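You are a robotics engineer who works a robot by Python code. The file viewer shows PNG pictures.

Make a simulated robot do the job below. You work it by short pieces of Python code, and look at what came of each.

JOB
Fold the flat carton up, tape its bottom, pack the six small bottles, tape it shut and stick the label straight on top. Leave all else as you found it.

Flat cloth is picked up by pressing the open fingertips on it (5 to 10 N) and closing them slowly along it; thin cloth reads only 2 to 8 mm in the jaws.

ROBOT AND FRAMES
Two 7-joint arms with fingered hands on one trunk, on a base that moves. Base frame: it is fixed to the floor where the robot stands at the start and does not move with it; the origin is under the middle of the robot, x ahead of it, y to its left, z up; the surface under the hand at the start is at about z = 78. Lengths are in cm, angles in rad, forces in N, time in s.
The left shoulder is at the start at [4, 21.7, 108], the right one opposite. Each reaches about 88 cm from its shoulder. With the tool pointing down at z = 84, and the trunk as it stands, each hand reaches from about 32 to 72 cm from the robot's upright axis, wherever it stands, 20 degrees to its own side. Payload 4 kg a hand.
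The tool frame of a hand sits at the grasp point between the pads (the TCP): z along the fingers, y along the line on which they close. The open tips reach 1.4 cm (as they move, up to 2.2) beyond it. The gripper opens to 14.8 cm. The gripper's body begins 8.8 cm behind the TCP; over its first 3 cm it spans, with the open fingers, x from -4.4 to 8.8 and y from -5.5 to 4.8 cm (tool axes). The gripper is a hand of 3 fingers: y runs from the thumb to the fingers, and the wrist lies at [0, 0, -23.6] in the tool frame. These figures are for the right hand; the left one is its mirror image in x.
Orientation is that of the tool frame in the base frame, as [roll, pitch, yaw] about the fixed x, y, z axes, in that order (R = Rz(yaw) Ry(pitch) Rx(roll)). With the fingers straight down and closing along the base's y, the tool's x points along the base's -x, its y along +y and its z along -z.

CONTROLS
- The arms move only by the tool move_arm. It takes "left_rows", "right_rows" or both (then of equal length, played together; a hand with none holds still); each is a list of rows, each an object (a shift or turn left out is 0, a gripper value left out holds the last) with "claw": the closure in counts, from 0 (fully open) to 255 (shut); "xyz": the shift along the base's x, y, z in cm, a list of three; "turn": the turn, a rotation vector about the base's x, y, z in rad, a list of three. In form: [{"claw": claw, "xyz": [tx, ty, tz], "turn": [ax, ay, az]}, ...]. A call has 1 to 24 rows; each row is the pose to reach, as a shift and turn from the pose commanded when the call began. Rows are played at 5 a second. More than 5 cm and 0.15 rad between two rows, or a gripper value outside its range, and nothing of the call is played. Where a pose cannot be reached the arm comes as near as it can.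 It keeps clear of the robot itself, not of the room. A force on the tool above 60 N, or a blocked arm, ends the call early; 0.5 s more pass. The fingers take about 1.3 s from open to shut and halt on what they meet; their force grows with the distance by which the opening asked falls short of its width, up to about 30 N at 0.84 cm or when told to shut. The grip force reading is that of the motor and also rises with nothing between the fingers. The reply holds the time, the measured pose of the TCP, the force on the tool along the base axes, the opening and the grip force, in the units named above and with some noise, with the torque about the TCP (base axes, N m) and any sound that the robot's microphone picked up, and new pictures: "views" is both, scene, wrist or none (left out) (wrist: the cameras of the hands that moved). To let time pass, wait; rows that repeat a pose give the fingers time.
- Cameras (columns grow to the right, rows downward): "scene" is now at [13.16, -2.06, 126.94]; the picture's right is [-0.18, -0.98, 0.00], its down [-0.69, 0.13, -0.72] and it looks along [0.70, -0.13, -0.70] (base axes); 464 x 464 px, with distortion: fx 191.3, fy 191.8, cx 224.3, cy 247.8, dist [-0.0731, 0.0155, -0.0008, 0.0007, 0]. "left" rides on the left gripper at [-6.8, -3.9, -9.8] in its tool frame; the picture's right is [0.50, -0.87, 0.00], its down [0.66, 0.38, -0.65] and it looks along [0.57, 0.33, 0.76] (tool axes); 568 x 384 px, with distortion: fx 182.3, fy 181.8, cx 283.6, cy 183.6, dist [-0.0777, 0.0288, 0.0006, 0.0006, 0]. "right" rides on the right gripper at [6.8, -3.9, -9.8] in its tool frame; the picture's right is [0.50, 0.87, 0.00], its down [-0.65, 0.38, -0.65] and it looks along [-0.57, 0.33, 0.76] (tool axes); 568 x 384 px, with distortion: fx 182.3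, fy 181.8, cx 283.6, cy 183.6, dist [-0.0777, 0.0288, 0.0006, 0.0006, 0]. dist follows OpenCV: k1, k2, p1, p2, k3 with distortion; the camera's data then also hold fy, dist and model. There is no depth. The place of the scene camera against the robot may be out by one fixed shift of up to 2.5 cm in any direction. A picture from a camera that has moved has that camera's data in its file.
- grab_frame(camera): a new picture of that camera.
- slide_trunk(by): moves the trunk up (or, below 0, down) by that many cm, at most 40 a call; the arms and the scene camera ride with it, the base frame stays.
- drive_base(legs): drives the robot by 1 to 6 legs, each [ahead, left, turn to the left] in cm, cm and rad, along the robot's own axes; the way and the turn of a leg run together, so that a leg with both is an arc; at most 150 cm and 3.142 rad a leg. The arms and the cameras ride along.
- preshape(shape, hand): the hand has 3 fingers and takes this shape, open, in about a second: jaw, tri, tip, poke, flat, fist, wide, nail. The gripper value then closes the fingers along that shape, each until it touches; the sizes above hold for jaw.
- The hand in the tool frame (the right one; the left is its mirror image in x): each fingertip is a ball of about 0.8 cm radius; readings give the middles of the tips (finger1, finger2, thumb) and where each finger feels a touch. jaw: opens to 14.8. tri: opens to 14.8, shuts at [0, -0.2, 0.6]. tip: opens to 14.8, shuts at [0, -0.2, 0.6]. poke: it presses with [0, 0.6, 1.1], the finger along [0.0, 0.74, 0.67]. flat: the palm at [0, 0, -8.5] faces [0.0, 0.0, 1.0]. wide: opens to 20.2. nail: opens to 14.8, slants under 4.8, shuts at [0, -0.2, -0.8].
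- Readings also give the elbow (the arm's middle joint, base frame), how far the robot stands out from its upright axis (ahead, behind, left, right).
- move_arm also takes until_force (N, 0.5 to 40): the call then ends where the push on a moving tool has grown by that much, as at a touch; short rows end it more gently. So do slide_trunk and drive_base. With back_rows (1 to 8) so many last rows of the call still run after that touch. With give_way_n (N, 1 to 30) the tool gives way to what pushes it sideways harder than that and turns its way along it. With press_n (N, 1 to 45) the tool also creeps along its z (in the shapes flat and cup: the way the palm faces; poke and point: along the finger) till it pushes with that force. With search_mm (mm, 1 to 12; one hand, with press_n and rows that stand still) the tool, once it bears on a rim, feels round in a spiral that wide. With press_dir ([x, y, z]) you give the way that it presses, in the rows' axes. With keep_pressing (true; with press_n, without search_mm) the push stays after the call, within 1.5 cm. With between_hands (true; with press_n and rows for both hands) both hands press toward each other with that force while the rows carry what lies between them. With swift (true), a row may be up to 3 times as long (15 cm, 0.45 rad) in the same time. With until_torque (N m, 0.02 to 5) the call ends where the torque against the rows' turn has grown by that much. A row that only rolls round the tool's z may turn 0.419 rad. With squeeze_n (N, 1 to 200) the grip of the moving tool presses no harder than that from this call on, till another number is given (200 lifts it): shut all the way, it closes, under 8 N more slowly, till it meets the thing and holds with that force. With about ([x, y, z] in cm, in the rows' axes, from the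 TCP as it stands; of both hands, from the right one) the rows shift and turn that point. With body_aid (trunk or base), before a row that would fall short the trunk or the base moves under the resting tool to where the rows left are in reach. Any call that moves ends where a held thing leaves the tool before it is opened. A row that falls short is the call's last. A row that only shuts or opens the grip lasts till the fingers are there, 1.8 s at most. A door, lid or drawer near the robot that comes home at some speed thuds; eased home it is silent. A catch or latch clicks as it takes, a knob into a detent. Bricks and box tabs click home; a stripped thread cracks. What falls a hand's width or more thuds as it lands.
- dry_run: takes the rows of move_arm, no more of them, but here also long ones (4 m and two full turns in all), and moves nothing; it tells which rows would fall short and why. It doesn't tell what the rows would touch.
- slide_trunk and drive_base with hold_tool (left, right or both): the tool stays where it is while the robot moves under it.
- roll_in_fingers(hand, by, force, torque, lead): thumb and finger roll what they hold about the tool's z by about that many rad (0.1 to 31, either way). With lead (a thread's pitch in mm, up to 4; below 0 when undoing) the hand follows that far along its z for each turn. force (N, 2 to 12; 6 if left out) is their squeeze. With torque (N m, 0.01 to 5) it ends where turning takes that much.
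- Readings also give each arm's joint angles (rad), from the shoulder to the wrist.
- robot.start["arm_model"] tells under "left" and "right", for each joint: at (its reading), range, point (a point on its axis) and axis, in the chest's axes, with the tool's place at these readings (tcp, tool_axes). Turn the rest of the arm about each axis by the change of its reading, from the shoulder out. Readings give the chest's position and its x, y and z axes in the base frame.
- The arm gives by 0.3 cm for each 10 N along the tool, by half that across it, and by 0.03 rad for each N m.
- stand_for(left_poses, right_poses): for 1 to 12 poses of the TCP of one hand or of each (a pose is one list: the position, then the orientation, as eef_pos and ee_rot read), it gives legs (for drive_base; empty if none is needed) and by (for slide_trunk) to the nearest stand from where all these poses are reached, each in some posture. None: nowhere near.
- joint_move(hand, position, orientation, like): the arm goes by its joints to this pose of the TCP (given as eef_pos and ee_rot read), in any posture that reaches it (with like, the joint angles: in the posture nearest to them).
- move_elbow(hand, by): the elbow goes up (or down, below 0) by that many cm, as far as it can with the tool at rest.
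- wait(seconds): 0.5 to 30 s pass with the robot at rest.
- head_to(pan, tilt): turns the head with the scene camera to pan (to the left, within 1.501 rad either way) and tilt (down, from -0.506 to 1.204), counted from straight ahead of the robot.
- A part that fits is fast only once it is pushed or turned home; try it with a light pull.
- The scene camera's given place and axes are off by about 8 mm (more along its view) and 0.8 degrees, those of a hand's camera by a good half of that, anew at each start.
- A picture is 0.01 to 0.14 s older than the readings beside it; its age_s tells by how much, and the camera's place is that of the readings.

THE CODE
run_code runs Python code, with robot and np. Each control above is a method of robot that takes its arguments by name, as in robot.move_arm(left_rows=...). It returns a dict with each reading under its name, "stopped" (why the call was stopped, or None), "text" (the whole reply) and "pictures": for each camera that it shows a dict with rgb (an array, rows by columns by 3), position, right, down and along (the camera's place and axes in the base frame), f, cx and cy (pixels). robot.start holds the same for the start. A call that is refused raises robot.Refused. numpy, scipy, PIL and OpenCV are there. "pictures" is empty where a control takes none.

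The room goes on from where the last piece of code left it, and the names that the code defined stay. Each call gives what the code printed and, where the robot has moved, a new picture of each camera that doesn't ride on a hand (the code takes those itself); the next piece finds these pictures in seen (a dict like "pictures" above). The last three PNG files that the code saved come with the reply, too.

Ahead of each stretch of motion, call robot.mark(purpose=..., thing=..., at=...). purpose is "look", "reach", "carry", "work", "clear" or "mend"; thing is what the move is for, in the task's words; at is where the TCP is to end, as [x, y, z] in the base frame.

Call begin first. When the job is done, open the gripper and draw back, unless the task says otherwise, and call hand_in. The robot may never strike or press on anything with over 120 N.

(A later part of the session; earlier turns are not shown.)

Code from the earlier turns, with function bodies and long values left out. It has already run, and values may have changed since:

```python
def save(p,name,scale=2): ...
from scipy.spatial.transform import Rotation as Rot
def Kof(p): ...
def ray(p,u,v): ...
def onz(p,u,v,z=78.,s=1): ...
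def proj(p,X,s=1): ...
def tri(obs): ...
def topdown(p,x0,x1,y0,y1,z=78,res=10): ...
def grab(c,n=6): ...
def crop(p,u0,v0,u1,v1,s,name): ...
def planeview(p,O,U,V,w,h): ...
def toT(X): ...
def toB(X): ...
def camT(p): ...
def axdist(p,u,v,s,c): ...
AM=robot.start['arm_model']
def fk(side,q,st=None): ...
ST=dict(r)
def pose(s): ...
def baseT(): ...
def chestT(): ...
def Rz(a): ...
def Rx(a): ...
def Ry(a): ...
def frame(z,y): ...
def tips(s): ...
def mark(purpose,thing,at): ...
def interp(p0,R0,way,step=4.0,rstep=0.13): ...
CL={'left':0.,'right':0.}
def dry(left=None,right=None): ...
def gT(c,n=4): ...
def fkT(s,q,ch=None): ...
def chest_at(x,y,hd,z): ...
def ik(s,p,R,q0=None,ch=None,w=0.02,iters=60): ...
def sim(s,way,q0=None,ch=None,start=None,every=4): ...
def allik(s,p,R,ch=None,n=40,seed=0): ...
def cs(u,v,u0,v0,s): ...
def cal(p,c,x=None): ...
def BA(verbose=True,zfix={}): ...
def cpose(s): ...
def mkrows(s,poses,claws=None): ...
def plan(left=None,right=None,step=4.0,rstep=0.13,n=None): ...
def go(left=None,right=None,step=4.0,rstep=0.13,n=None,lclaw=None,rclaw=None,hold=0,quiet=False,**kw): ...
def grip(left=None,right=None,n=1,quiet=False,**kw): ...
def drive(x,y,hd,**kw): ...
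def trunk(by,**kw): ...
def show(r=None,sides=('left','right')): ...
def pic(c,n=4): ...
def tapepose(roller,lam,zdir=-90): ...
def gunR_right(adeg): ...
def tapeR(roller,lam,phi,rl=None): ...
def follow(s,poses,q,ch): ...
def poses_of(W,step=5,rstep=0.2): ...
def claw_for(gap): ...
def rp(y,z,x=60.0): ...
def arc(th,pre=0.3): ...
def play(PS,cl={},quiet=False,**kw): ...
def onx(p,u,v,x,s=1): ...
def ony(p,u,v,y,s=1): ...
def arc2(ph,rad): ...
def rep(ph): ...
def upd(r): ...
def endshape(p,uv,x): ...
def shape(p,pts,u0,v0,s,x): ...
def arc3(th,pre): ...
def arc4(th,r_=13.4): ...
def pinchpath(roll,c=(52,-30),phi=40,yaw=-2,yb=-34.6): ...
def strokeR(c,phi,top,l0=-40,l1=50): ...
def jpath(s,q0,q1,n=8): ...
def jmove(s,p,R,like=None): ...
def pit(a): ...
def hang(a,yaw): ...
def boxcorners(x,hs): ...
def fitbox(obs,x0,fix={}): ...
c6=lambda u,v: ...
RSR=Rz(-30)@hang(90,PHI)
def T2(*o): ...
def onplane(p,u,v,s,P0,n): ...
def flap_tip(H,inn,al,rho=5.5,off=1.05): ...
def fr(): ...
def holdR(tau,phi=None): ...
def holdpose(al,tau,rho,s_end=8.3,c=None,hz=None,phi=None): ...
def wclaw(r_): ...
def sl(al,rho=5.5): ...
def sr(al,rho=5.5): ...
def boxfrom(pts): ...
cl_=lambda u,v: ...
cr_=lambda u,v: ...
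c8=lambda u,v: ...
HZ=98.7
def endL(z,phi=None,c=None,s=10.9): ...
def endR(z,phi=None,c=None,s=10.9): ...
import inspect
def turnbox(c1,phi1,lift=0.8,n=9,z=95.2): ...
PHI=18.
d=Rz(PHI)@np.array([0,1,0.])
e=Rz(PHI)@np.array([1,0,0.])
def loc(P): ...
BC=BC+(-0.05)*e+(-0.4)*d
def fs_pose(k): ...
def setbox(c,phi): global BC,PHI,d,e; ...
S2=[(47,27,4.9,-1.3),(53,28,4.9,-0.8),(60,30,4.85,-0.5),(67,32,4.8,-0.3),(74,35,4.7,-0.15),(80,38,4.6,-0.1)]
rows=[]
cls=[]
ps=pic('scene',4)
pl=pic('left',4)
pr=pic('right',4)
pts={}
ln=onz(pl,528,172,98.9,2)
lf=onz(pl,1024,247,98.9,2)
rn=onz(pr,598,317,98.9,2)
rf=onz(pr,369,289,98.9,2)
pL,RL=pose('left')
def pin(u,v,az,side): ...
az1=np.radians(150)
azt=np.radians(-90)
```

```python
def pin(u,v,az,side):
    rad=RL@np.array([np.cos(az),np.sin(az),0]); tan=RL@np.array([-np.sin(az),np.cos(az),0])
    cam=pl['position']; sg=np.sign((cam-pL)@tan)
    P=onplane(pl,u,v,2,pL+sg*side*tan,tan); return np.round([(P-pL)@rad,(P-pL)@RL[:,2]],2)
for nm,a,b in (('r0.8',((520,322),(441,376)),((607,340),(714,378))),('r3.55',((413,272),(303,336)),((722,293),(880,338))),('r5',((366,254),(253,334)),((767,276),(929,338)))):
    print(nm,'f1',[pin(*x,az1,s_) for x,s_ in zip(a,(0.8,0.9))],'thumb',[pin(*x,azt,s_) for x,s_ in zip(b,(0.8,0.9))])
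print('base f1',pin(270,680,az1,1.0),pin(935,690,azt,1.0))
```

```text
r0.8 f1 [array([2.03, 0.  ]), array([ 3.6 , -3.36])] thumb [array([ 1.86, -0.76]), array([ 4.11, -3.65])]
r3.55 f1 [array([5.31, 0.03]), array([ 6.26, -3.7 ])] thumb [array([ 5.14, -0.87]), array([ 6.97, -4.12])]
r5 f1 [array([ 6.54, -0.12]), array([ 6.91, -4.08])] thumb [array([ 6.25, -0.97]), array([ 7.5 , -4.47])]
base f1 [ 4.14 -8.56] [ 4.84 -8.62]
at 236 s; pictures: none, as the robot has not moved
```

```python
def fingerpts(side,r_=0.8):
    mr=np.interp(r_,[0.8,3.55,5,8.2],[3.85,6.6,7.2,8.6]); mz=np.interp(r_,[0.8,3.55,5,8.2],[-3.5,-3.9,-4.3,-5]); dj=np.interp(r_,[0.8,3.5],[1.15,1.6])
    prof=[(r_,0.6),(r_+dj,-0.4),(mr,mz),(4.5,-8.6)]; P=[]
    for az in (30,150,-90):
        a=np.radians(az)
        for (x0,z0),(x1,z1) in zip(prof[:-1],prof[1:]):
            for t in np.linspace(0,1,5): x=x0+(x1-x0)*t; P.append([x*np.cos(a),x*np.sin(a),z0+(z1-z0)*t])
    return np.array(P)
FP=fingerpts('left')
def flapdist(P,sg,al,hz=None,half=10.75,hl=7.2,long=True):
    # distance of points (T) to a flap's mid-plane rectangle; sg=+1 far / -1 near (long flaps) or left/right (short)
    hz=HZ+0.3 if hz is None else hz; a=np.radians(al); u,w=(e,d) if long else (d,e)
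    H=BC+sg*hl*u+np.array([0,0,hz]); t=-sg*np.sin(a)*u+np.array([0,0,np.cos(a)]); n=sg*np.cos(a)*u+np.array([0,0,np.sin(a)])
    V=P-H; x=V@t; y=V@w; z=V@n
    dx=np.maximum(0,np.maximum(x-7.1,-x)); dy=np.maximum(0,np.abs(y)-half)
    return np.where((dx==0)&(dy==0),z,np.sqrt(dx**2+dy**2+z**2)),H,t,n,w
def onflap(R,sg,al,rho,s,gap=0,FPx=None,**kw):
    FPx=FP if FPx is None else FPx
    _,H,t,n,w=flapdist(np.zeros((1,3)),sg,al,**kw)
    for off in np.arange(5,0,-0.02):
        p=H+rho*t+s*w+off*n-R@np.array([0,0,0.6])
        if flapdist(p+FPx@R.T,sg,al,**kw)[0].min()<1.05+gap: break
    return p,R
RLf=holdR(35)
LF=[onflap(RLf,1,28,5.6,7.3,gap=0.6)]+[onflap(holdR(35+10*(a-33)/57),1,a,np.interp(a,[33,90],[5.4,4.2]),7.3) for a in (33,41,49,57,65,73,81,87,90)]
for p,R in LF: print(loc(p))
def RnearR(lean=35,side=20): return Rz(PHI)@Ry(-lean)@Rx(side)@Rz(-25-90)@RSR
RN=[onflap(RnearR(40),-1,5,5.6,1.0,gap=0.8)]+[onflap(RnearR(np.interp(a,[8,90],[40,25])),-1,a,np.interp(a,[8,90],[5.6,4.6]),1.0) for a in (8,16,24,32,40,48,56,64,72,80,86,90)]
for p,R in RN: print(loc(p))
print(chestT())
ch=chest_at(2,-28.25,0,131)
pl0,Rl0=pose('left'); pr0,Rr0=pose('right')
q=sim('left',LF,ch=ch,start=(pl0+[4,0,7],Rl0),every=2)
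q=sim('right',RN,ch=ch,start=(pr0+[4,0,0],Rr0),every=3)
qq=sim('right',[(np.array([36.4,-49.4,100]),gunR_right(-93+80)),(np.array([36.4,-49.4,90]),gunR_right(-93)),(np.array([36.4,-49.4,81.2]),gunR_right(-93))],q0=q,ch=ch,start=RN[-1])
```

```text
[  7.34   7.64 105.91]
[  6.25   7.64 105.32]
[  5.4    7.66 104.85]
[  4.69   7.67 104.31]
[  4.09   7.68 103.66]
[  3.61   7.69 102.94]
[  3.28   7.7  102.21]
[  3.09   7.71 101.52]
[  3.01   7.72 101.01]
[  3.     7.72 100.74]
[ -9.56   0.79 105.23]
[ -8.39   0.79 105.2 ]
[ -7.48   0.79 105.14]
[ -6.64   0.79 104.97]
[ -5.85   0.79 104.67]
[ -5.13   0.79 104.27]
[ -4.51   0.79 103.79]
[ -4.04   0.79 103.33]
[ -3.63   0.79 102.81]
[ -3.3    0.79 102.26]
[ -3.04   0.79 101.68]
[ -2.9    0.79 101.23]
[ -2.84   0.79 100.93]
(array([ -1.37, -28.07, 131.06]), array([[ 1., -0.,  0.],
       [ 0.,  1., -0.],
       [-0.,  0.,  1.]]))
1 [ 69.08 -27.31 106.96] [ 1.35  0.24 -1.21  0.89 -1.91  1.44  0.88] err 0.0 0.00 elb [ 41.35  -0.64 124.32]
3 [ 68.74 -26.68 103.81] [ 1.29  0.25 -1.2   0.85 -1.84  1.39  0.76] err 0.0 0.00 elb [ 40.78  -0.14 122.17]
4 [ 67.53 -26.86 100.74] [ 1.17  0.3  -1.12  0.93 -1.79  1.29  0.73] err 0.0 0.00 elb [ 39.25   1.53 118.43]
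2 [ 65.28 -47.39 108.53] [ 1.65  0.49 -1.74  1.08  2.31 -1.62 -1.56] err 0.0 0.00 elb [ 39.37 -64.36 133.49]
5 [ 62.77 -44.15 107.59] [ 1.64  0.62 -1.75  1.39  2.18 -1.3  -1.19] err 0.0 0.00 elb [ 37.2  -68.67 132.87]
8 [ 60.26 -40.9  106.65] [ 1.63  0.71 -1.81  1.68  1.87 -0.97 -0.71] err 0.0 0.00 elb [ 35.35 -71.49 132.31]
11 [ 57.75 -37.66 105.71] [ 1.58  0.74 -1.84  1.93  1.31 -0.82  0.08] err 0.0 0.00 elb [ 34.67 -72.42 130.82]
14 [ 61.56 -35.02 103.65] [ 1.57  0.6  -1.86  1.73  1.4  -0.81  0.21] err 0.0 0.00 elb [ 37.6  -68.06 130.28]
15 [ 63.06 -34.74 100.93] [ 1.56  0.51 -1.9   1.53  1.69 -0.8  -0.02] err 0.0 0.00 elb [ 39.07 -65.19 130.07]
3 [ 54.12 -39.66 100.62] [ 1.7   0.61 -2.06  1.92  1.5  -1.    0.92] err 0.0 0.00 elb [ 37.25 -68.43 134.06]
7 [ 45.17 -44.58 100.31] [ 1.8   0.67 -2.17  2.17  1.59 -1.18  1.57] err 0.0 0.00 elb [ 35.6  -70.51 136.45]
11 [ 36.4  -49.4   99.93] [ 1.87  0.76 -2.29  2.34  1.71 -1.25  2.06] err 0.0 0.00 elb [ 33.21 -73.29 137.61]
15 [ 36.4  -49.4   96.24] [ 1.77  0.74 -2.31  2.3   1.59 -1.2   2.59] err 0.0 0.00 elb [ 34.16 -72.73 135.  ]
19 [ 36.4  -49.4   92.56] [ 1.29  0.93 -1.79  2.17  1.67 -1.5   2.86] err 1.9 0.09 elb [ 28.98 -77.3  123.86]
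23 [ 36.4  -49.4   85.16] [ 1.29  0.91 -1.79  1.93  1.81 -1.39  2.86] err 7.6 0.20 elb [ 29.33 -76.97 123.76]
24 [ 36.4 -49.4  81.2] [ 0.05  0.17 -0.18  2.    1.38 -2.73  2.97] err 0.0 0.00 elb [ 10.87 -55.65  95.28]
at 236 s; pictures: none, as the robot has not moved
```

```python
print(AM['right']['range'])
mark('mend','long flaps of the carton',LF[0][0])
r=go(left=[(pl0+[0,0,7.2],Rl0)],quiet=True)
r=drive(2,-28.25,0)
def L3(e_,s_,z_): return BC+e_*e+s_*d+np.array([0,0,z_])
r=go(left=[(L3(6.8,7.6,108.6),RLf),LF[0]],right=[(L3(-9,-6,110),Rz(PHI)@Ry(-28)@Rx(14)@Rz(-25-60)@RSR),RN[0]],lclaw=255,rclaw=255,rstep=.14)
ps=pic('scene',4); pl=pic('left',4); pr=pic('right',4)
save(ps,'s.png',2); save(pl,'l.png',2); save(pr,'r.png',2)
```

```text
[[-1.15192, 2.96706], [-0.40143, 2.56563], [-2.56563, 2.56563], [0.03491, 2.51327], [-2.86234, 2.86234], [-2.86234, 2.86234], [-3.00197, 3.00197]]
base [  2.11 -28.14] 0.14323944878270595 None
left p [ 72.25 -26.24 105.72] z [ 0.1  -0.57 -0.82] y [-0.78 -0.56  0.29] F [-0.57  1.15 -0.7 ] M [-0.   -0.01  0.01] gap 0.0 grip 30.6
    q [ 1.41  0.07 -1.22  0.43 -1.84  1.53  0.51] elbow [ 42.11  -6.49 126.72]
right p [ 56.57 -35.94 105.15] z [ 0.53  0.45 -0.72] y [0.04 0.83 0.55] F [0.55 0.19 0.2 ] M [0.03 0.03 0.02] gap 0.0 grip 29.5
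    q [ 1.44  0.76 -1.71  2.07  1.05 -0.99  0.51] elbow [ 34.23 -72.52 127.48]
at 243 s; pictures: scene, s.png, l.png, r.png
```

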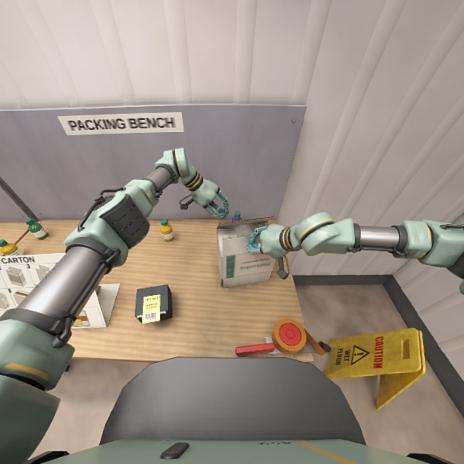

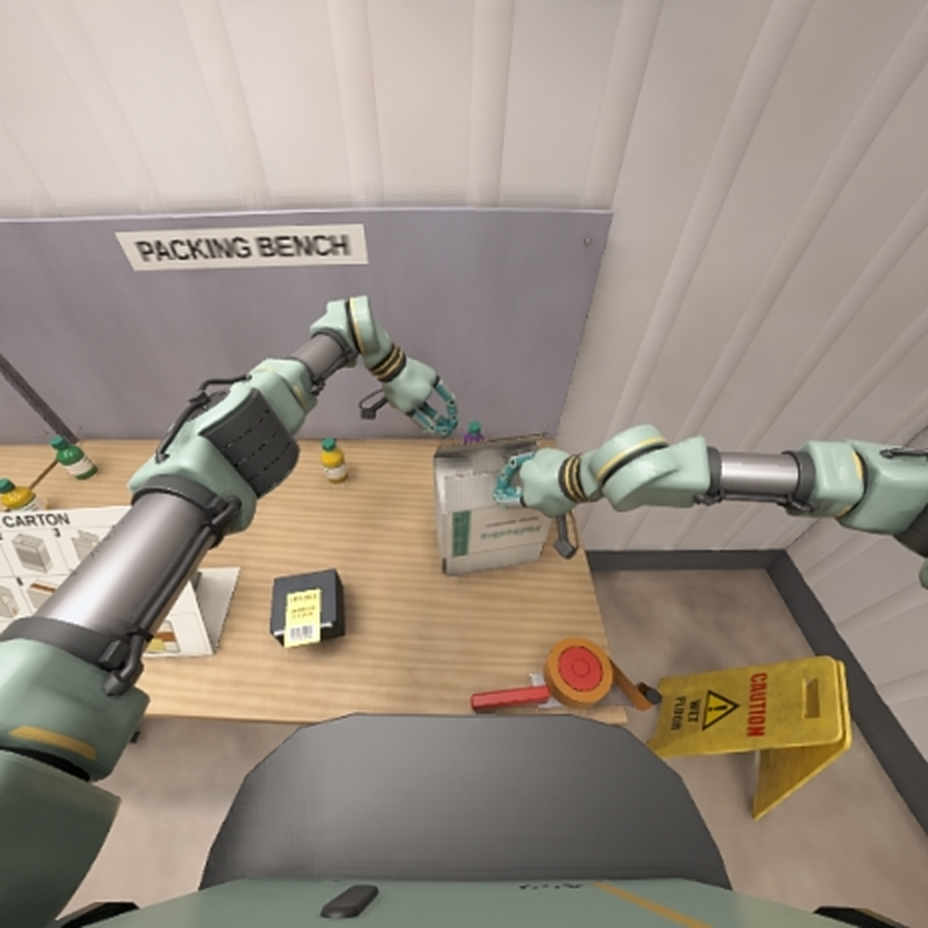

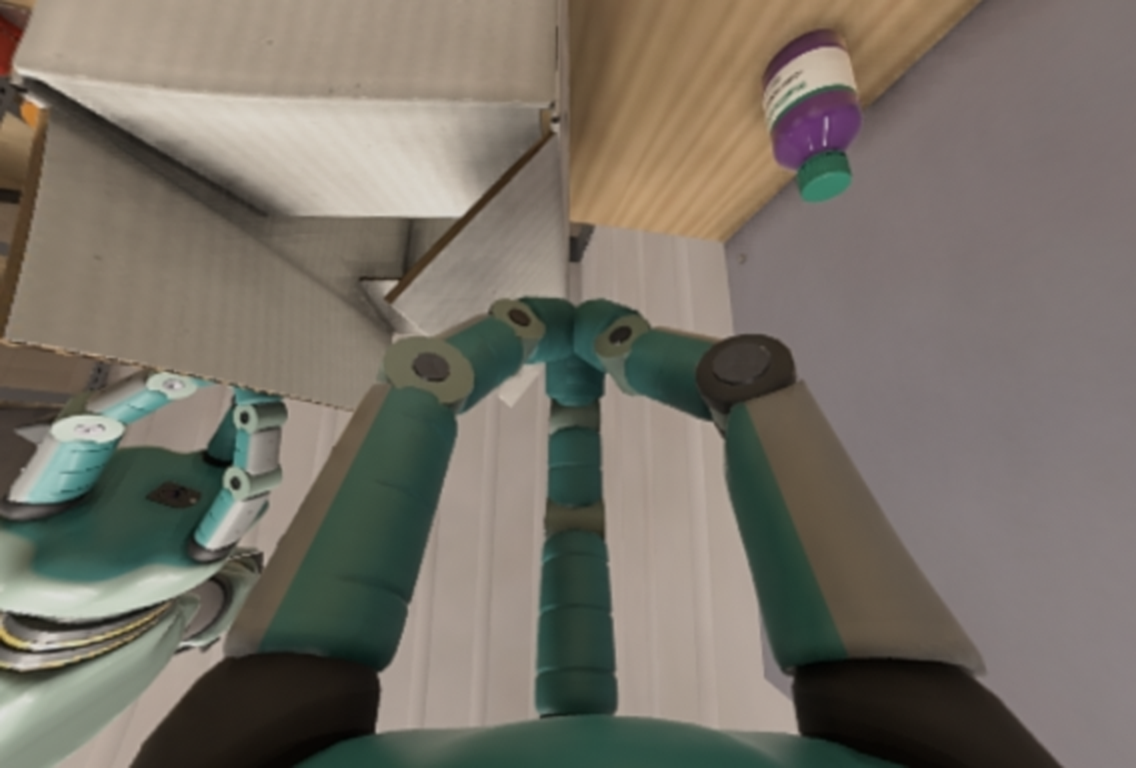

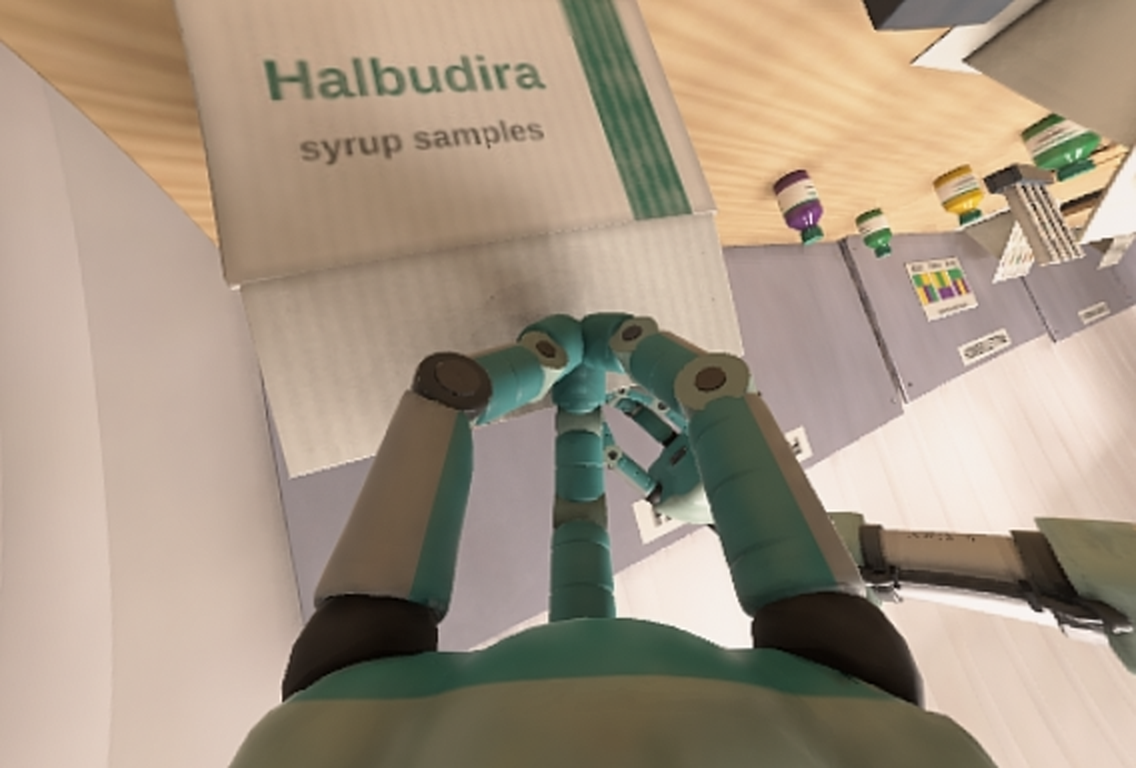

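```python
mark('work','long flaps of the carton',LF[-1][0])
Lr=LF[1:]; Rr=[RN[1],RN[2],RN[3],RN[4],RN[4],RN[5],RN[5],RN[6],RN[6]]
Rr=[onflap(RnearR(np.interp(a,[8,90],[40,25])),-1,a,np.interp(a,[8,90],[5.6,4.6]),1.0) for a in (8,14,20,26,32,38,44,50,56)]
r=play({'left':Lr+[Lr[-1]]*2,'right':Rr+[Rr[-1]]*2},until_force=16)
print(fr(),[loc(t) for t in tips('left')])
ps=pic('scene',4); pl=pic('left',4); pr=pic('right',4)
save(ps,'s.png',2); save(pl,'l.png',2); save(pr,'r.png',2)
```

```text
> left_mean force: [1.93, 1.74, 5.37]
  > right_mean force: [-3.81, -1.17, 7.38]
left p [ 67.71 -26.8  100.97] z [ 0.13 -0.7  -0.7 ] y [-0.79 -0.5   0.36] F [2.22 1.25 5.4 ] M [-0.01 -0.05  0.01] gap 0.0 grip 29.9
    q [ 1.17  0.3  -1.1   0.95 -1.81  1.3   0.74] elbow [ 39.14   1.93 118.52]
right p [ 61.71 -34.94 103.84] z [ 0.42  0.43 -0.8 ] y [0.11 0.85 0.51] F [-4.01 -0.56  7.5 ] M [ 0.04 -0.04 -0.02] gap 0.0 grip 30.1
    q [ 1.54  0.61 -1.8   1.74  1.43 -0.87  0.19] elbow [ 37.75 -68.27 129.49]
(array([2.26, 1.29, 5.37]), array([-3.97, -0.33,  7.38])) [array([  2.67,   7.49, 100.39]), array([  3.2 ,   6.96, 100.88]), array([  3.72,   7.65, 100.47])]
at 247 s; pictures: scene, s.png, l.png, r.png
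```

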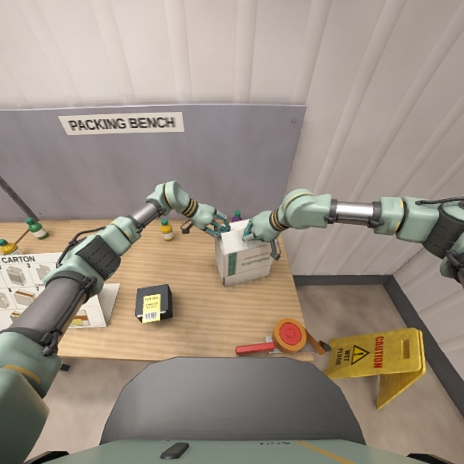

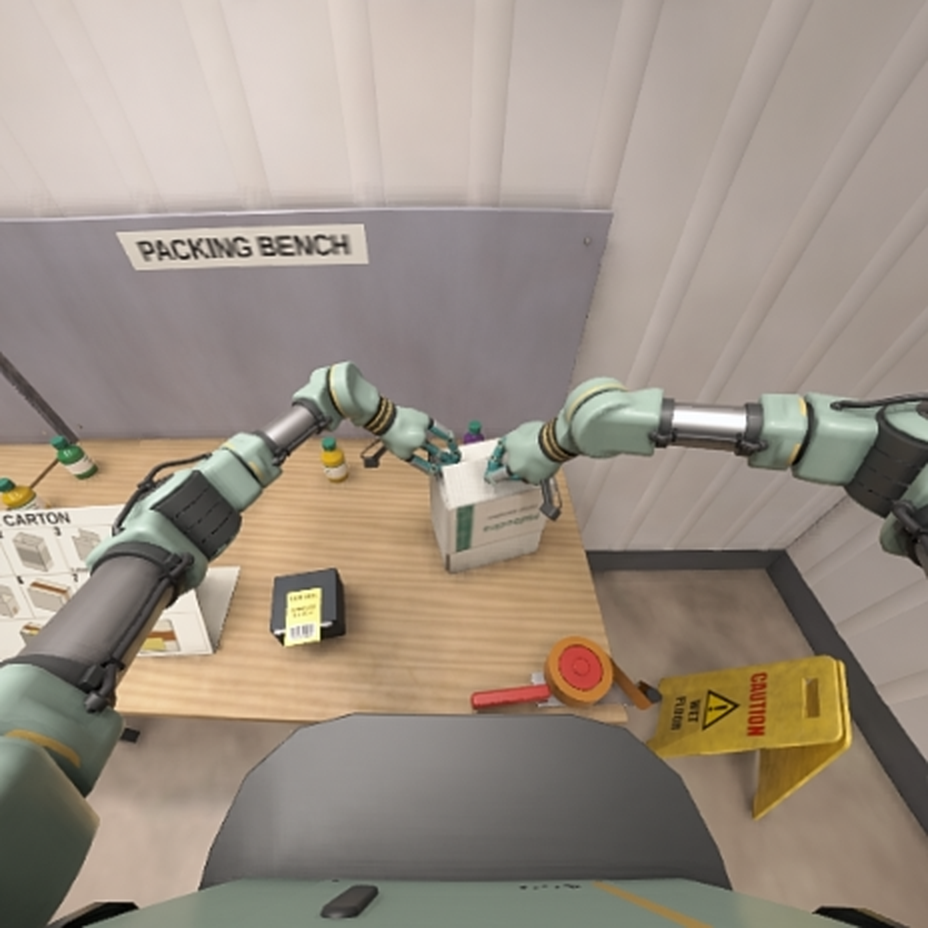

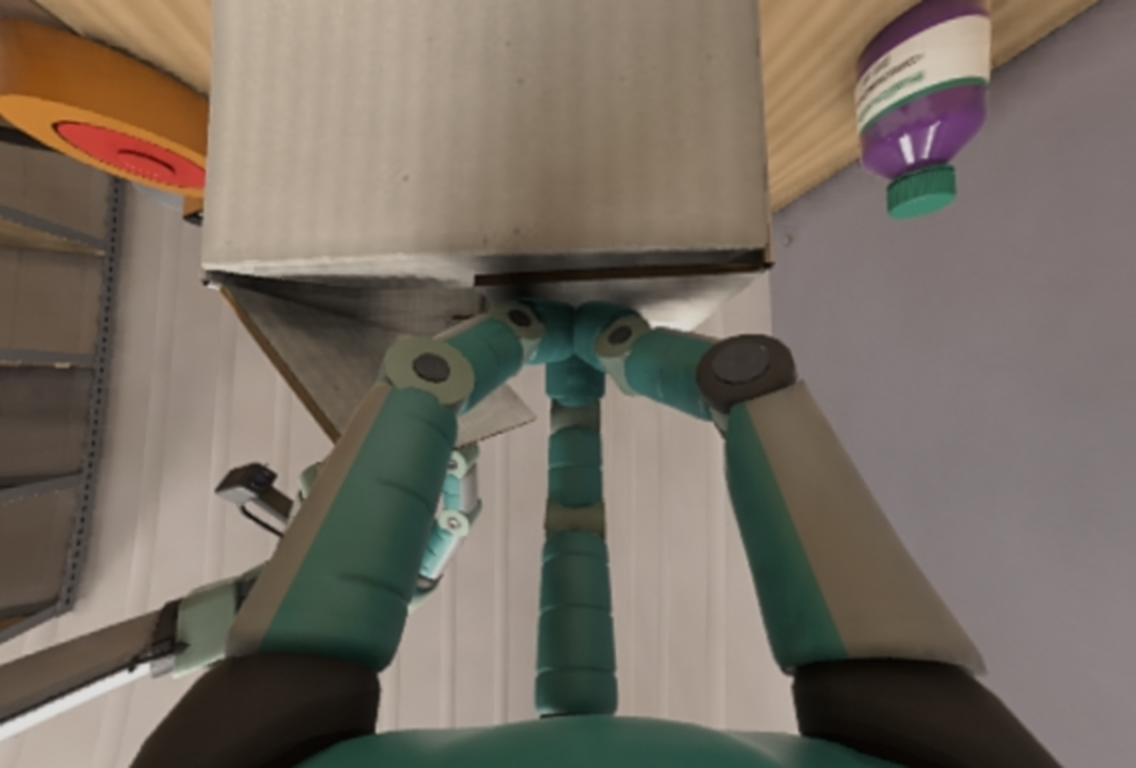

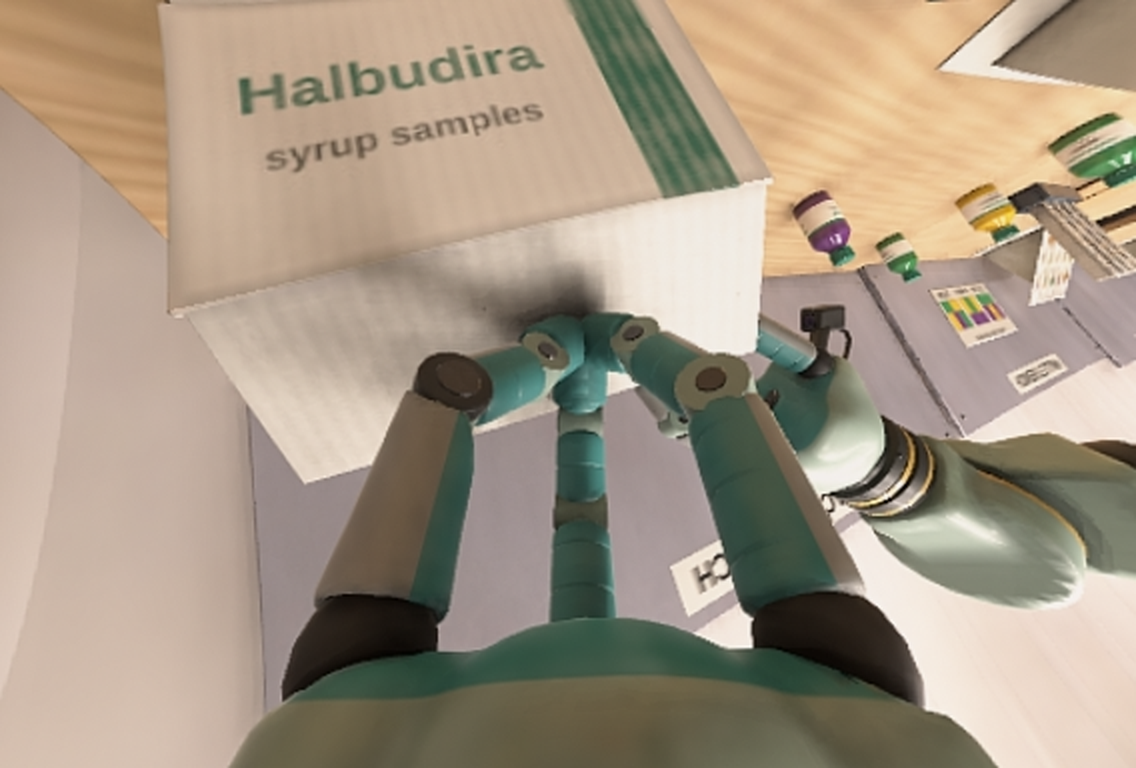

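```python
A=T2((pl,204,280,2),(pr,770,182,2)); print(loc(A))
ln=onz(pl,203,264,98.7,2); lf=onz(pl,769,248,98.7,2); rn=onz(pr,171,314,98.9,2); ln2=onz(pr,770,180,98.9,2)
print(loc(ln),loc(lf),loc(rn),loc(ln2))
print('near tip right',loc(T2((pl,535,420,2),(pr,305,483,2))))
print('bottom',loc(onz(ps,451,573,78.05,2)),loc(onz(ps,537,553,78.05,2)))
print('far tip left',loc(onplane(pl,475,281,2,BC+10.7*d,d)),loc(onplane(pl,768,262,2,BC+10.7*d,d)))
```

```text
[ 57.3  -26.31  98.96] [0.07 0.07]
[-6.95 10.14 98.96]
[-6.33 10.69 98.7 ] [ 7.74 11.87 98.7 ] [ -4.28 -11.34  98.9 ] [-7.02 10.22 98.9 ]
[ 68.56 -44.91 104.43] [0. 0.]
near tip right [  0.7  -10.21 104.43]
bottom [-7.78  8.85 78.05] [ -6.15 -10.98  78.05]
far tip left [ 0.93 10.7  99.2 ] [ 8.37 10.7  98.59]
at 247 s; pictures: none, as the robot has not moved
```

```python
setbox(BC+1.75*e+0.3*d,17.6); print(BC)
pr0,Rr0=pose('right'); pl0,Rl0=cpose('left')
tipc=pr0+Rr0@np.array([0,0,.6]); v=loc(tipc); print('right cluster',v,'left',loc(pose('left')[0]))
rad=np.hypot(v[0]+7.2,v[2]-99.0); ang=np.degrees(np.arctan2(v[0]+7.2,v[2]-99.0)); print(rad,ang)
Rc=cpose('right')[1]; off=cpose('right')[0]-pr0; print(off)
angs=np.linspace(ang,np.degrees(np.arccos(1.25/(rad+0.3))),8)[1:]
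Rr=[]
for i,a in enumerate(angs):
    t=(i+1)/len(angs); rr=rad+0.3*t
    R=Rot.from_rotvec(d*np.radians(6*t)).as_matrix()@Rc
    Rr.append((L3(-7.2+rr*np.sin(np.radians(a)),v[1],99+rr*np.cos(np.radians(a)))-R@np.array([0,0,.6]),R)); print(loc(Rr[-1][0]))
Lr=[(pl0+[0,0,-0.35],Rl0)]+[(pl0+[0,0,-0.7],Rl0)]*7
Rr=[(cpose('right')[0],Rc)]+Rr
mark('work','long flaps of the carton',Rr[-1][0])
r=play({'left':Lr+[Lr[-1]]*2,'right':Rr+[Rr[-1]]*2},until_force=18)
print(fr(),[loc(t) for t in tips('left')],[loc(t) for t in tips('right')])
ps=pic('scene',4); pl=pic('left',4); pr=pic('right',4)
save(ps,'s.png',2); save(pl,'l.png',2); save(pr,'r.png',2)
```

```text
[ 67.66 -34.38   0.  ]
right cluster [ -5.53   1.44 103.36] left [  2.33   7.22 100.97]
4.668886376856904 20.958215056424955
[ 0.18 -0.02 -0.51]
[ -5.24   1.27 103.62]
[ -4.67   1.27 103.31]
[ -4.14   1.27 102.93]
[ -3.67   1.27 102.47]
[ -3.25   1.27 101.96]
[ -2.91   1.27 101.38]
[ -2.65   1.27 100.76]
STOPPED: stopped in row 9 (right hand): the force on the tool changed by as much as was asked; the commanded pose now lies on the row's line, as far along as the tool got
  > left_touch: [[-2.15, 2.07, -2.73], -, -]
  > stopped in row 9 (right hand): the force on the tool changed by as much as was asked; the commanded pose now lies on the row's line, as far along as the tool got
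left p [ 68.22 -26.7  100.62] z [ 0.14 -0.71 -0.69] y [-0.8  -0.5   0.34] F [0.7  1.79 3.4 ] M [-0.04 -0.05 -0.02] gap 0.0 grip 30.2
    q [ 1.16  0.3  -1.09  0.94 -1.8   1.28  0.71] elbow [ 38.82   1.86 117.98]
right p [ 64.45 -34.15 102.24] z [ 0.35  0.41 -0.84] y [0.16 0.86 0.48] F [-3.65 -2.17  5.4 ] M [-0.02  0.    0.01] gap 0.0 grip 30.0
    q [ 1.53  0.52 -1.79  1.53  1.66 -0.9   0.01] elbow [ 39.26 -65.31 129.37]
(array([2.26, 1.29, 5.37]), array([-3.97, -0.33,  7.38])) [array([  2.32,   6.96, 100.  ]), array([  2.77,   6.37, 100.54]), array([  3.37,   6.99, 100.14])] [array([ -3.01,   2.07, 101.88]), array([ -2.04,   1.39, 102.04]), array([ -2.89,   1.13, 101.66])]
at 249 s; pictures: scene, s.png, l.png, r.png
```

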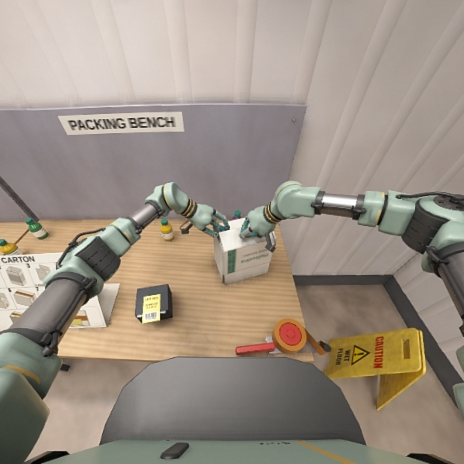

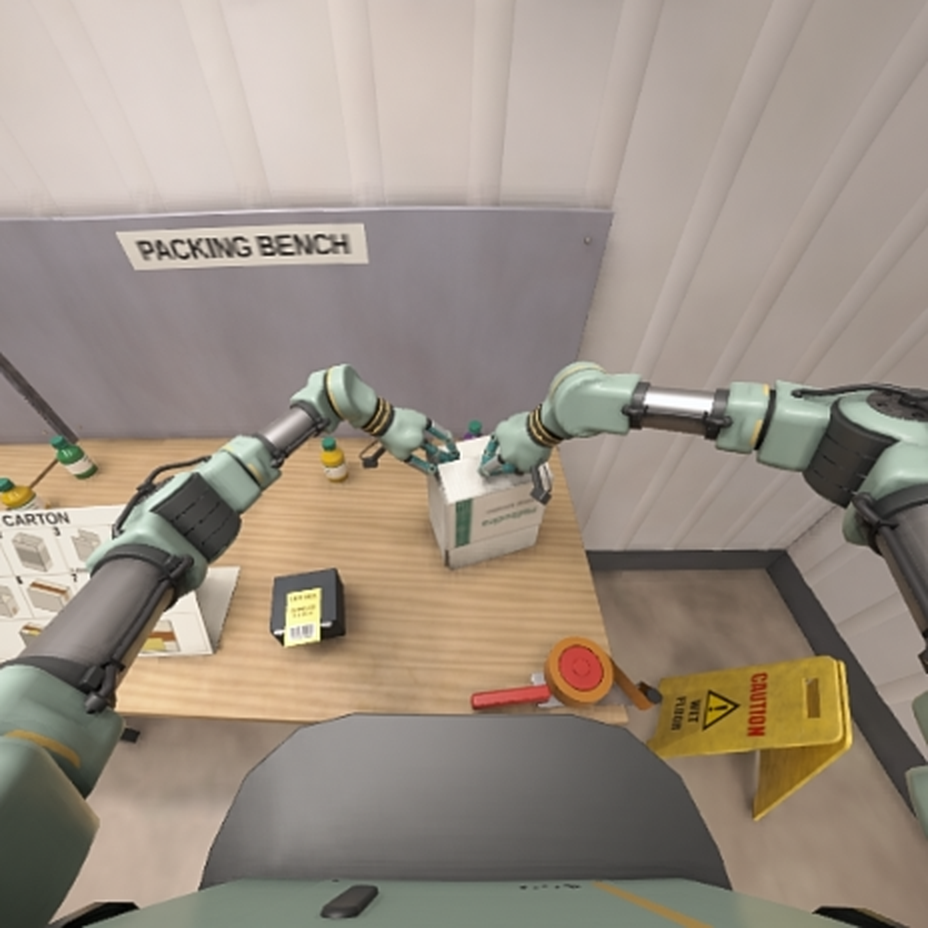

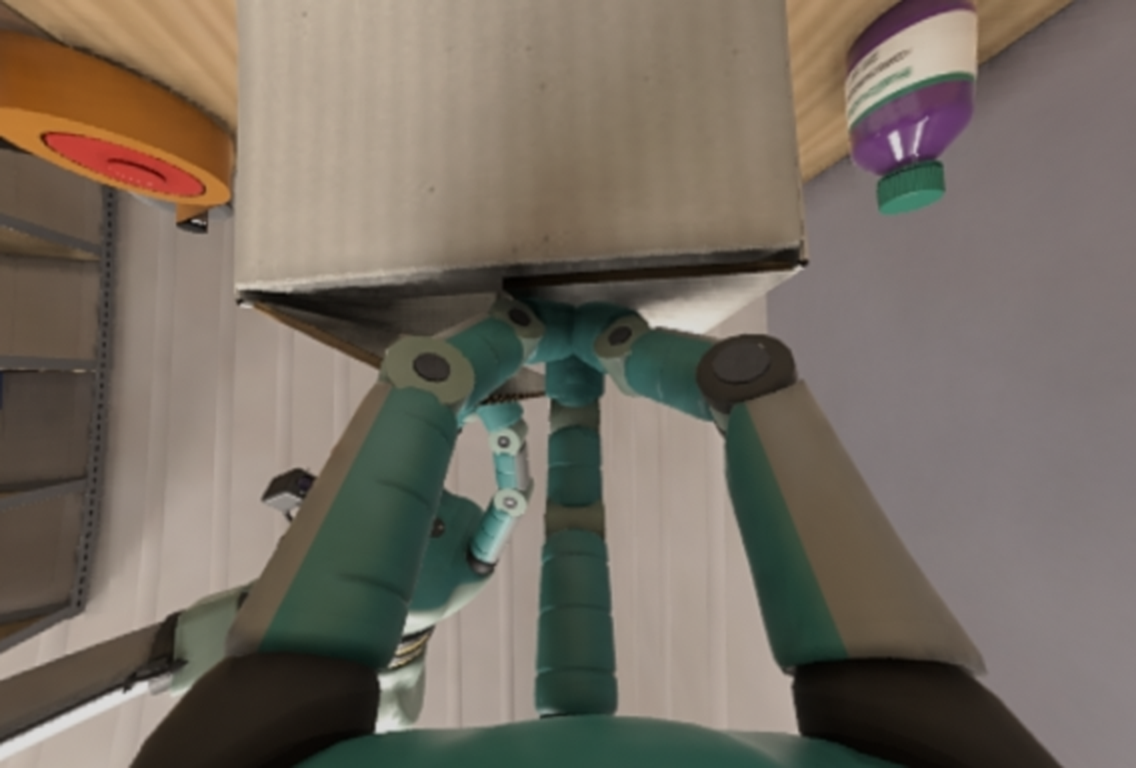

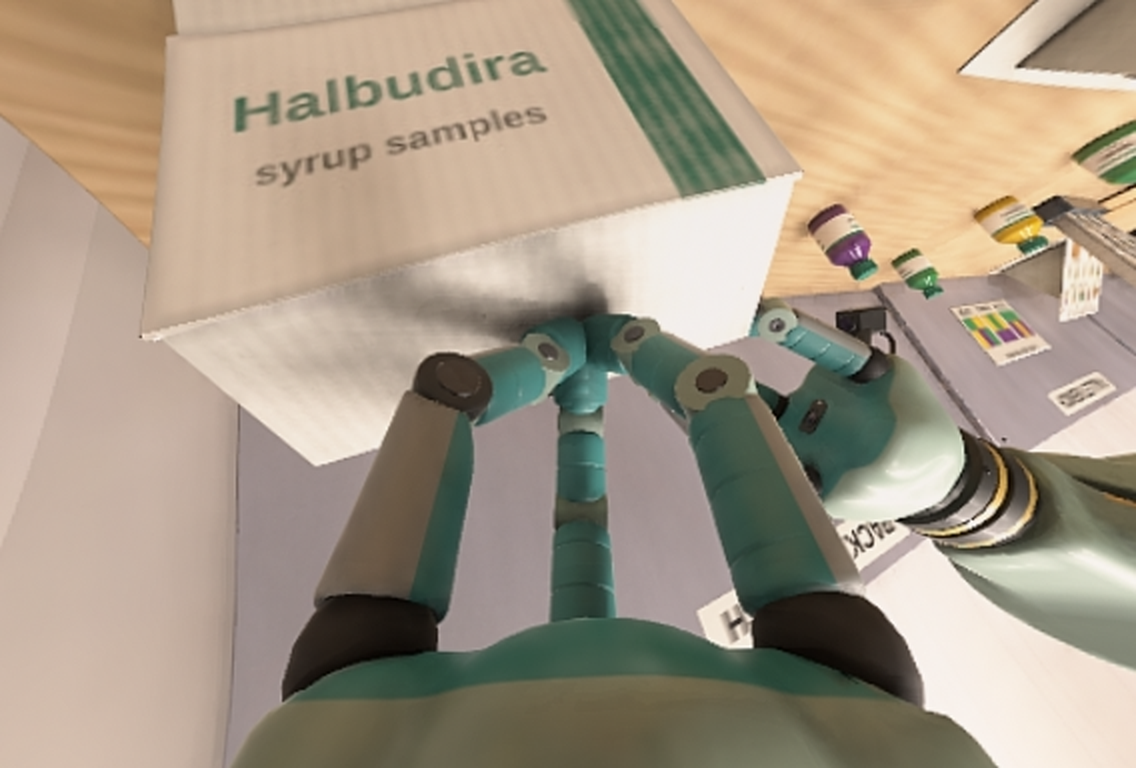

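```python
A=T2((pl,239,300,2),(pr,801,176,2)); print('near-left rim',loc(A))
B=T2((pr,142,337,2),(ps,551,484,2)); print('near-right rim',loc(B))
for uv in ((239,288),(503,266),(803,246),(503,285),(803,262),(378,366)):
    print(uv,loc(onplane(pl,*uv,2,A+0.1*d,d)))
print('near flap tip left (right cam)',loc(onplane(pr,751,333,2,A,d)),'right',loc(onplane(pr,316,466,2,B,d)))
print('bottom',loc(onz(ps,450,569,78.05,2)),loc(onz(ps,536,547,78.05,2)))
print('lower hinge right',loc(T2((pr,167,38,2),(ps,541,526,2))))
pl0,Rl0=pose('left'); print(loc(pl0+Rl0@np.array([-2.15,2.07,-2.73])))
crop(ps,200,200,300,300,8,'c.png')
```

```text
[ 58.65 -25.99  98.95] [0.06 0.06]
near-left rim [-6.05 10.73 98.95]
[ 61.85 -44.83 101.21] [0.49 0.49]
near-right rim [ -8.7   -8.2  101.21]
(239, 288) [-6.04 10.83 98.64]
(503, 266) [ 1.61 10.83 98.53]
(803, 246) [ 8.49 10.83 98.36]
(503, 285) [ 1.62 10.83 99.  ]
(803, 262) [ 8.47 10.83 98.73]
(378, 366) [ -1.66  10.83 100.9 ]
near flap tip left (right cam) [  0.75  10.73 101.94] right [ -2.36  -8.2  103.18]
bottom [-7.36  9.56 78.05] [ -7.63 -10.69  78.05]
[ 67.36 -47.9   80.93] [0.11 0.11]
lower hinge right [ -4.38 -12.79  80.93]
[  0.3   10.04 101.86]
at 249 s; pictures: c.png
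```

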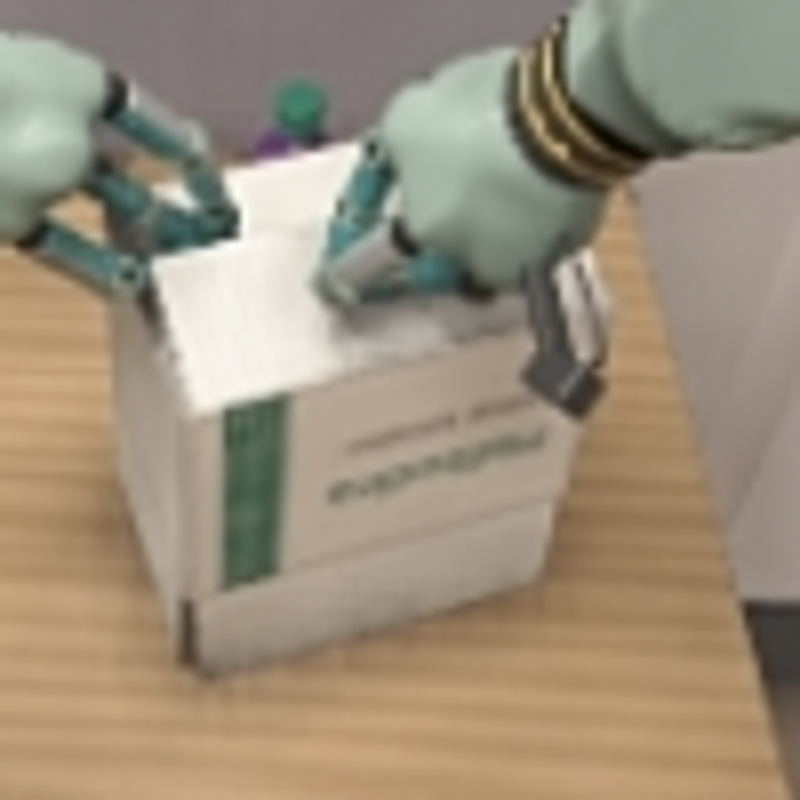

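```python
rn=onz(pr,142,336,98.95,2); ln=onz(pr,801,175,98.95,2); print(loc(rn),loc(ln),np.linalg.norm(rn-ln))
dd=(A-rn)[:2]; ph=np.degrees(np.arctan2(dd[1],dd[0]))-90; print(ph)
setbox((A+rn)/2+7.3*(Rz(ph)@np.array([1,0,0])),ph); print(BC,PHI)
pl0,Rl0=pose('left'); cl0=pl0+Rl0@np.array([0,0,.6]); pr0,Rr0=pose('right'); cr0=pr0+Rr0@np.array([0,0,.6]); print(loc(cl0),loc(cr0))
def atc(c,R): return (c-R@np.array([0,0,.6]),R)
v=loc(cl0); w=loc(cr0)
Lr=[atc(L3(v[0]+de,v[1]+ds,v[2]+dz),Rz(yw)@Rl0) for de,ds,dz,yw in ((0.1,0.1,0,-6),(0.4,0.3,0.1,-12),(0.8,0.5,0.4,-18),(1.1,0.6,1.1,-18),(1.4,0.6,1.9,-18),(1.7,0.6,2.6,-18),(1.7,0.6,2.6,-18),(1.7,0.6,2.6,-18))]
Rr=[atc(L3(w[0]+de,w[1],w[2]+dz),Rr0) for de,dz in ((0,0),(0,0),(0,-0.1),(0.1,-0.4),(0.2,-0.9),(0.25,-1.3),(0.3,-1.7),(0.3,-2.0))]
print(loc(Rr[-1][0]))
r=robot.dry_run(left_rows=mkrows('left',Lr),right_rows=mkrows('right',Rr)); print(r['text'][:200])
```

```text
[ -5.53 -10.94  98.95] [-6.09 10.62 98.95] 21.562961004668825
18.984860161641606
[ 69.08 -33.86   0.  ] 18.984860161641606
[  1.46   6.63 100.21] [ -4.2    1.4  101.73]
[ -4.18   1.24 100.24]
left hand would fall short: row 3, 4, 5, 6, 7, 8 (row 3: the arm is stretched; short by 0.5 cm and 0.087 rad; no clear posture reaches the last pose from here; it does with the base 10.0 cm ahead and
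at 249 s; pictures: scene
```

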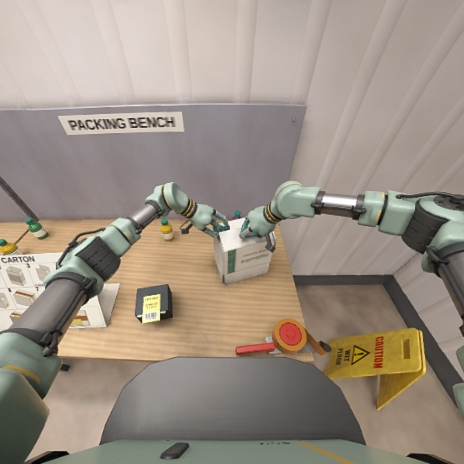

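```python
for sg in (1,-1):
    R=Rl0@Rz(25*sg); print(sg,[loc(cl0+R@np.array([3.85*np.cos(np.radians(a)),3.85*np.sin(np.radians(a)),-4.1])) for a in (150,30,-90)])
```

```text
1 [array([  0.03,  12.04, 100.72]), array([ -0.17,   7.43, 105.53]), array([  5.68,   9.22, 102.87])]
-1 [array([ -1.91,  10.36, 102.72]), array([  3.05,   6.94, 105.59]), array([  4.4 ,  11.39, 100.8 ])]
at 249 s; pictures: none, as the robot has not moved
```

```python
Lr=[atc(L3(v[0]+de,v[1]+ds,v[2]+dz),Rl0@Rz(sp)) for de,ds,dz,sp in ((0.1,0.2,0,8),(0.4,0.5,0.1,16),(0.8,0.8,0.4,24),(1.1,0.9,1.0,26),(1.4,0.9,1.7,26),(1.6,0.9,2.3,26),(1.7,0.9,2.6,26),(1.7,0.9,2.6,26),(1.7,0.9,2.6,26))]
Rr=[atc(L3(w[0]+de,w[1],w[2]+dz),Rr0) for de,dz in ((0,-0.1),(0,-0.1),(0,-0.2),(0.15,-0.5),(0.3,-0.9),(0.4,-1.3),(0.45,-1.6),(0.5,-1.8),(0.5,-1.8))]
r=robot.dry_run(left_rows=mkrows('left',Lr),right_rows=mkrows('right',Rr)); print(r['text'][:200])
if 'fall short' not in r['text']:
    mark('work','long flaps of the carton',Rr[-1][0])
    r=play({'left':Lr+[Lr[-1]],'right':Rr+[Rr[-1]]},until_force=18)
    print(fr(),[loc(t) for t in tips('left')],[loc(t) for t in tips('right')])
    ps=pic('scene',4); pl=pic('left',4); pr=pic('right',4)
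    save(ps,'s.png',2); save(pl,'l.png',2); save(pr,'r.png',2)
```

```text
every row is in reach
left fingertips at the last pose, as now bent (base frame): [[73.0, -10.0, 102.4], [73.3, -10.6, 103.1], [73.9, -9.8, 102.8]]
right fingertips at the last pose, as now bent (base
  > left_mean force: [0.56, 0.99, 1.24]
  > right_mean force: [-2.14, -2.03, 7.42]
left p [ 69.34 -25.18 103.3 ] z [ 0.14 -0.7  -0.7 ] y [-0.97 -0.23  0.03] F [0.51 0.91 0.7 ] M [ 0.03  0.01 -0.07] gap 0.0 grip 30.0
    q [ 1.23  0.3  -1.12  0.87 -1.75  1.33  0.21] elbow [ 39.71   1.99 120.24]
right p [ 64.8  -33.92 100.78] z [ 0.35  0.41 -0.84] y [0.16 0.86 0.48] F [-1.89 -1.63  8.1 ] M [-0.01  0.05 -0.01] gap 0.0 grip 29.8
    q [ 1.5   0.5  -1.79  1.5   1.64 -0.88 -0.02] elbow [ 39.46 -64.66 128.22]
(array([0.76, 0.85, 1.24]), array([-2.52, -1.53,  7.42])) [array([  2.81,   8.06, 102.63]), array([  2.76,   7.4 , 103.18]), array([  3.62,   7.75, 103.  ])] [array([ -4.06,   2.22, 100.42]), array([ -3.11,   1.51, 100.58]), array([ -3.97,   1.27, 100.2 ])]
at 252 s; pictures: scene, s.png, l.png, r.png
```

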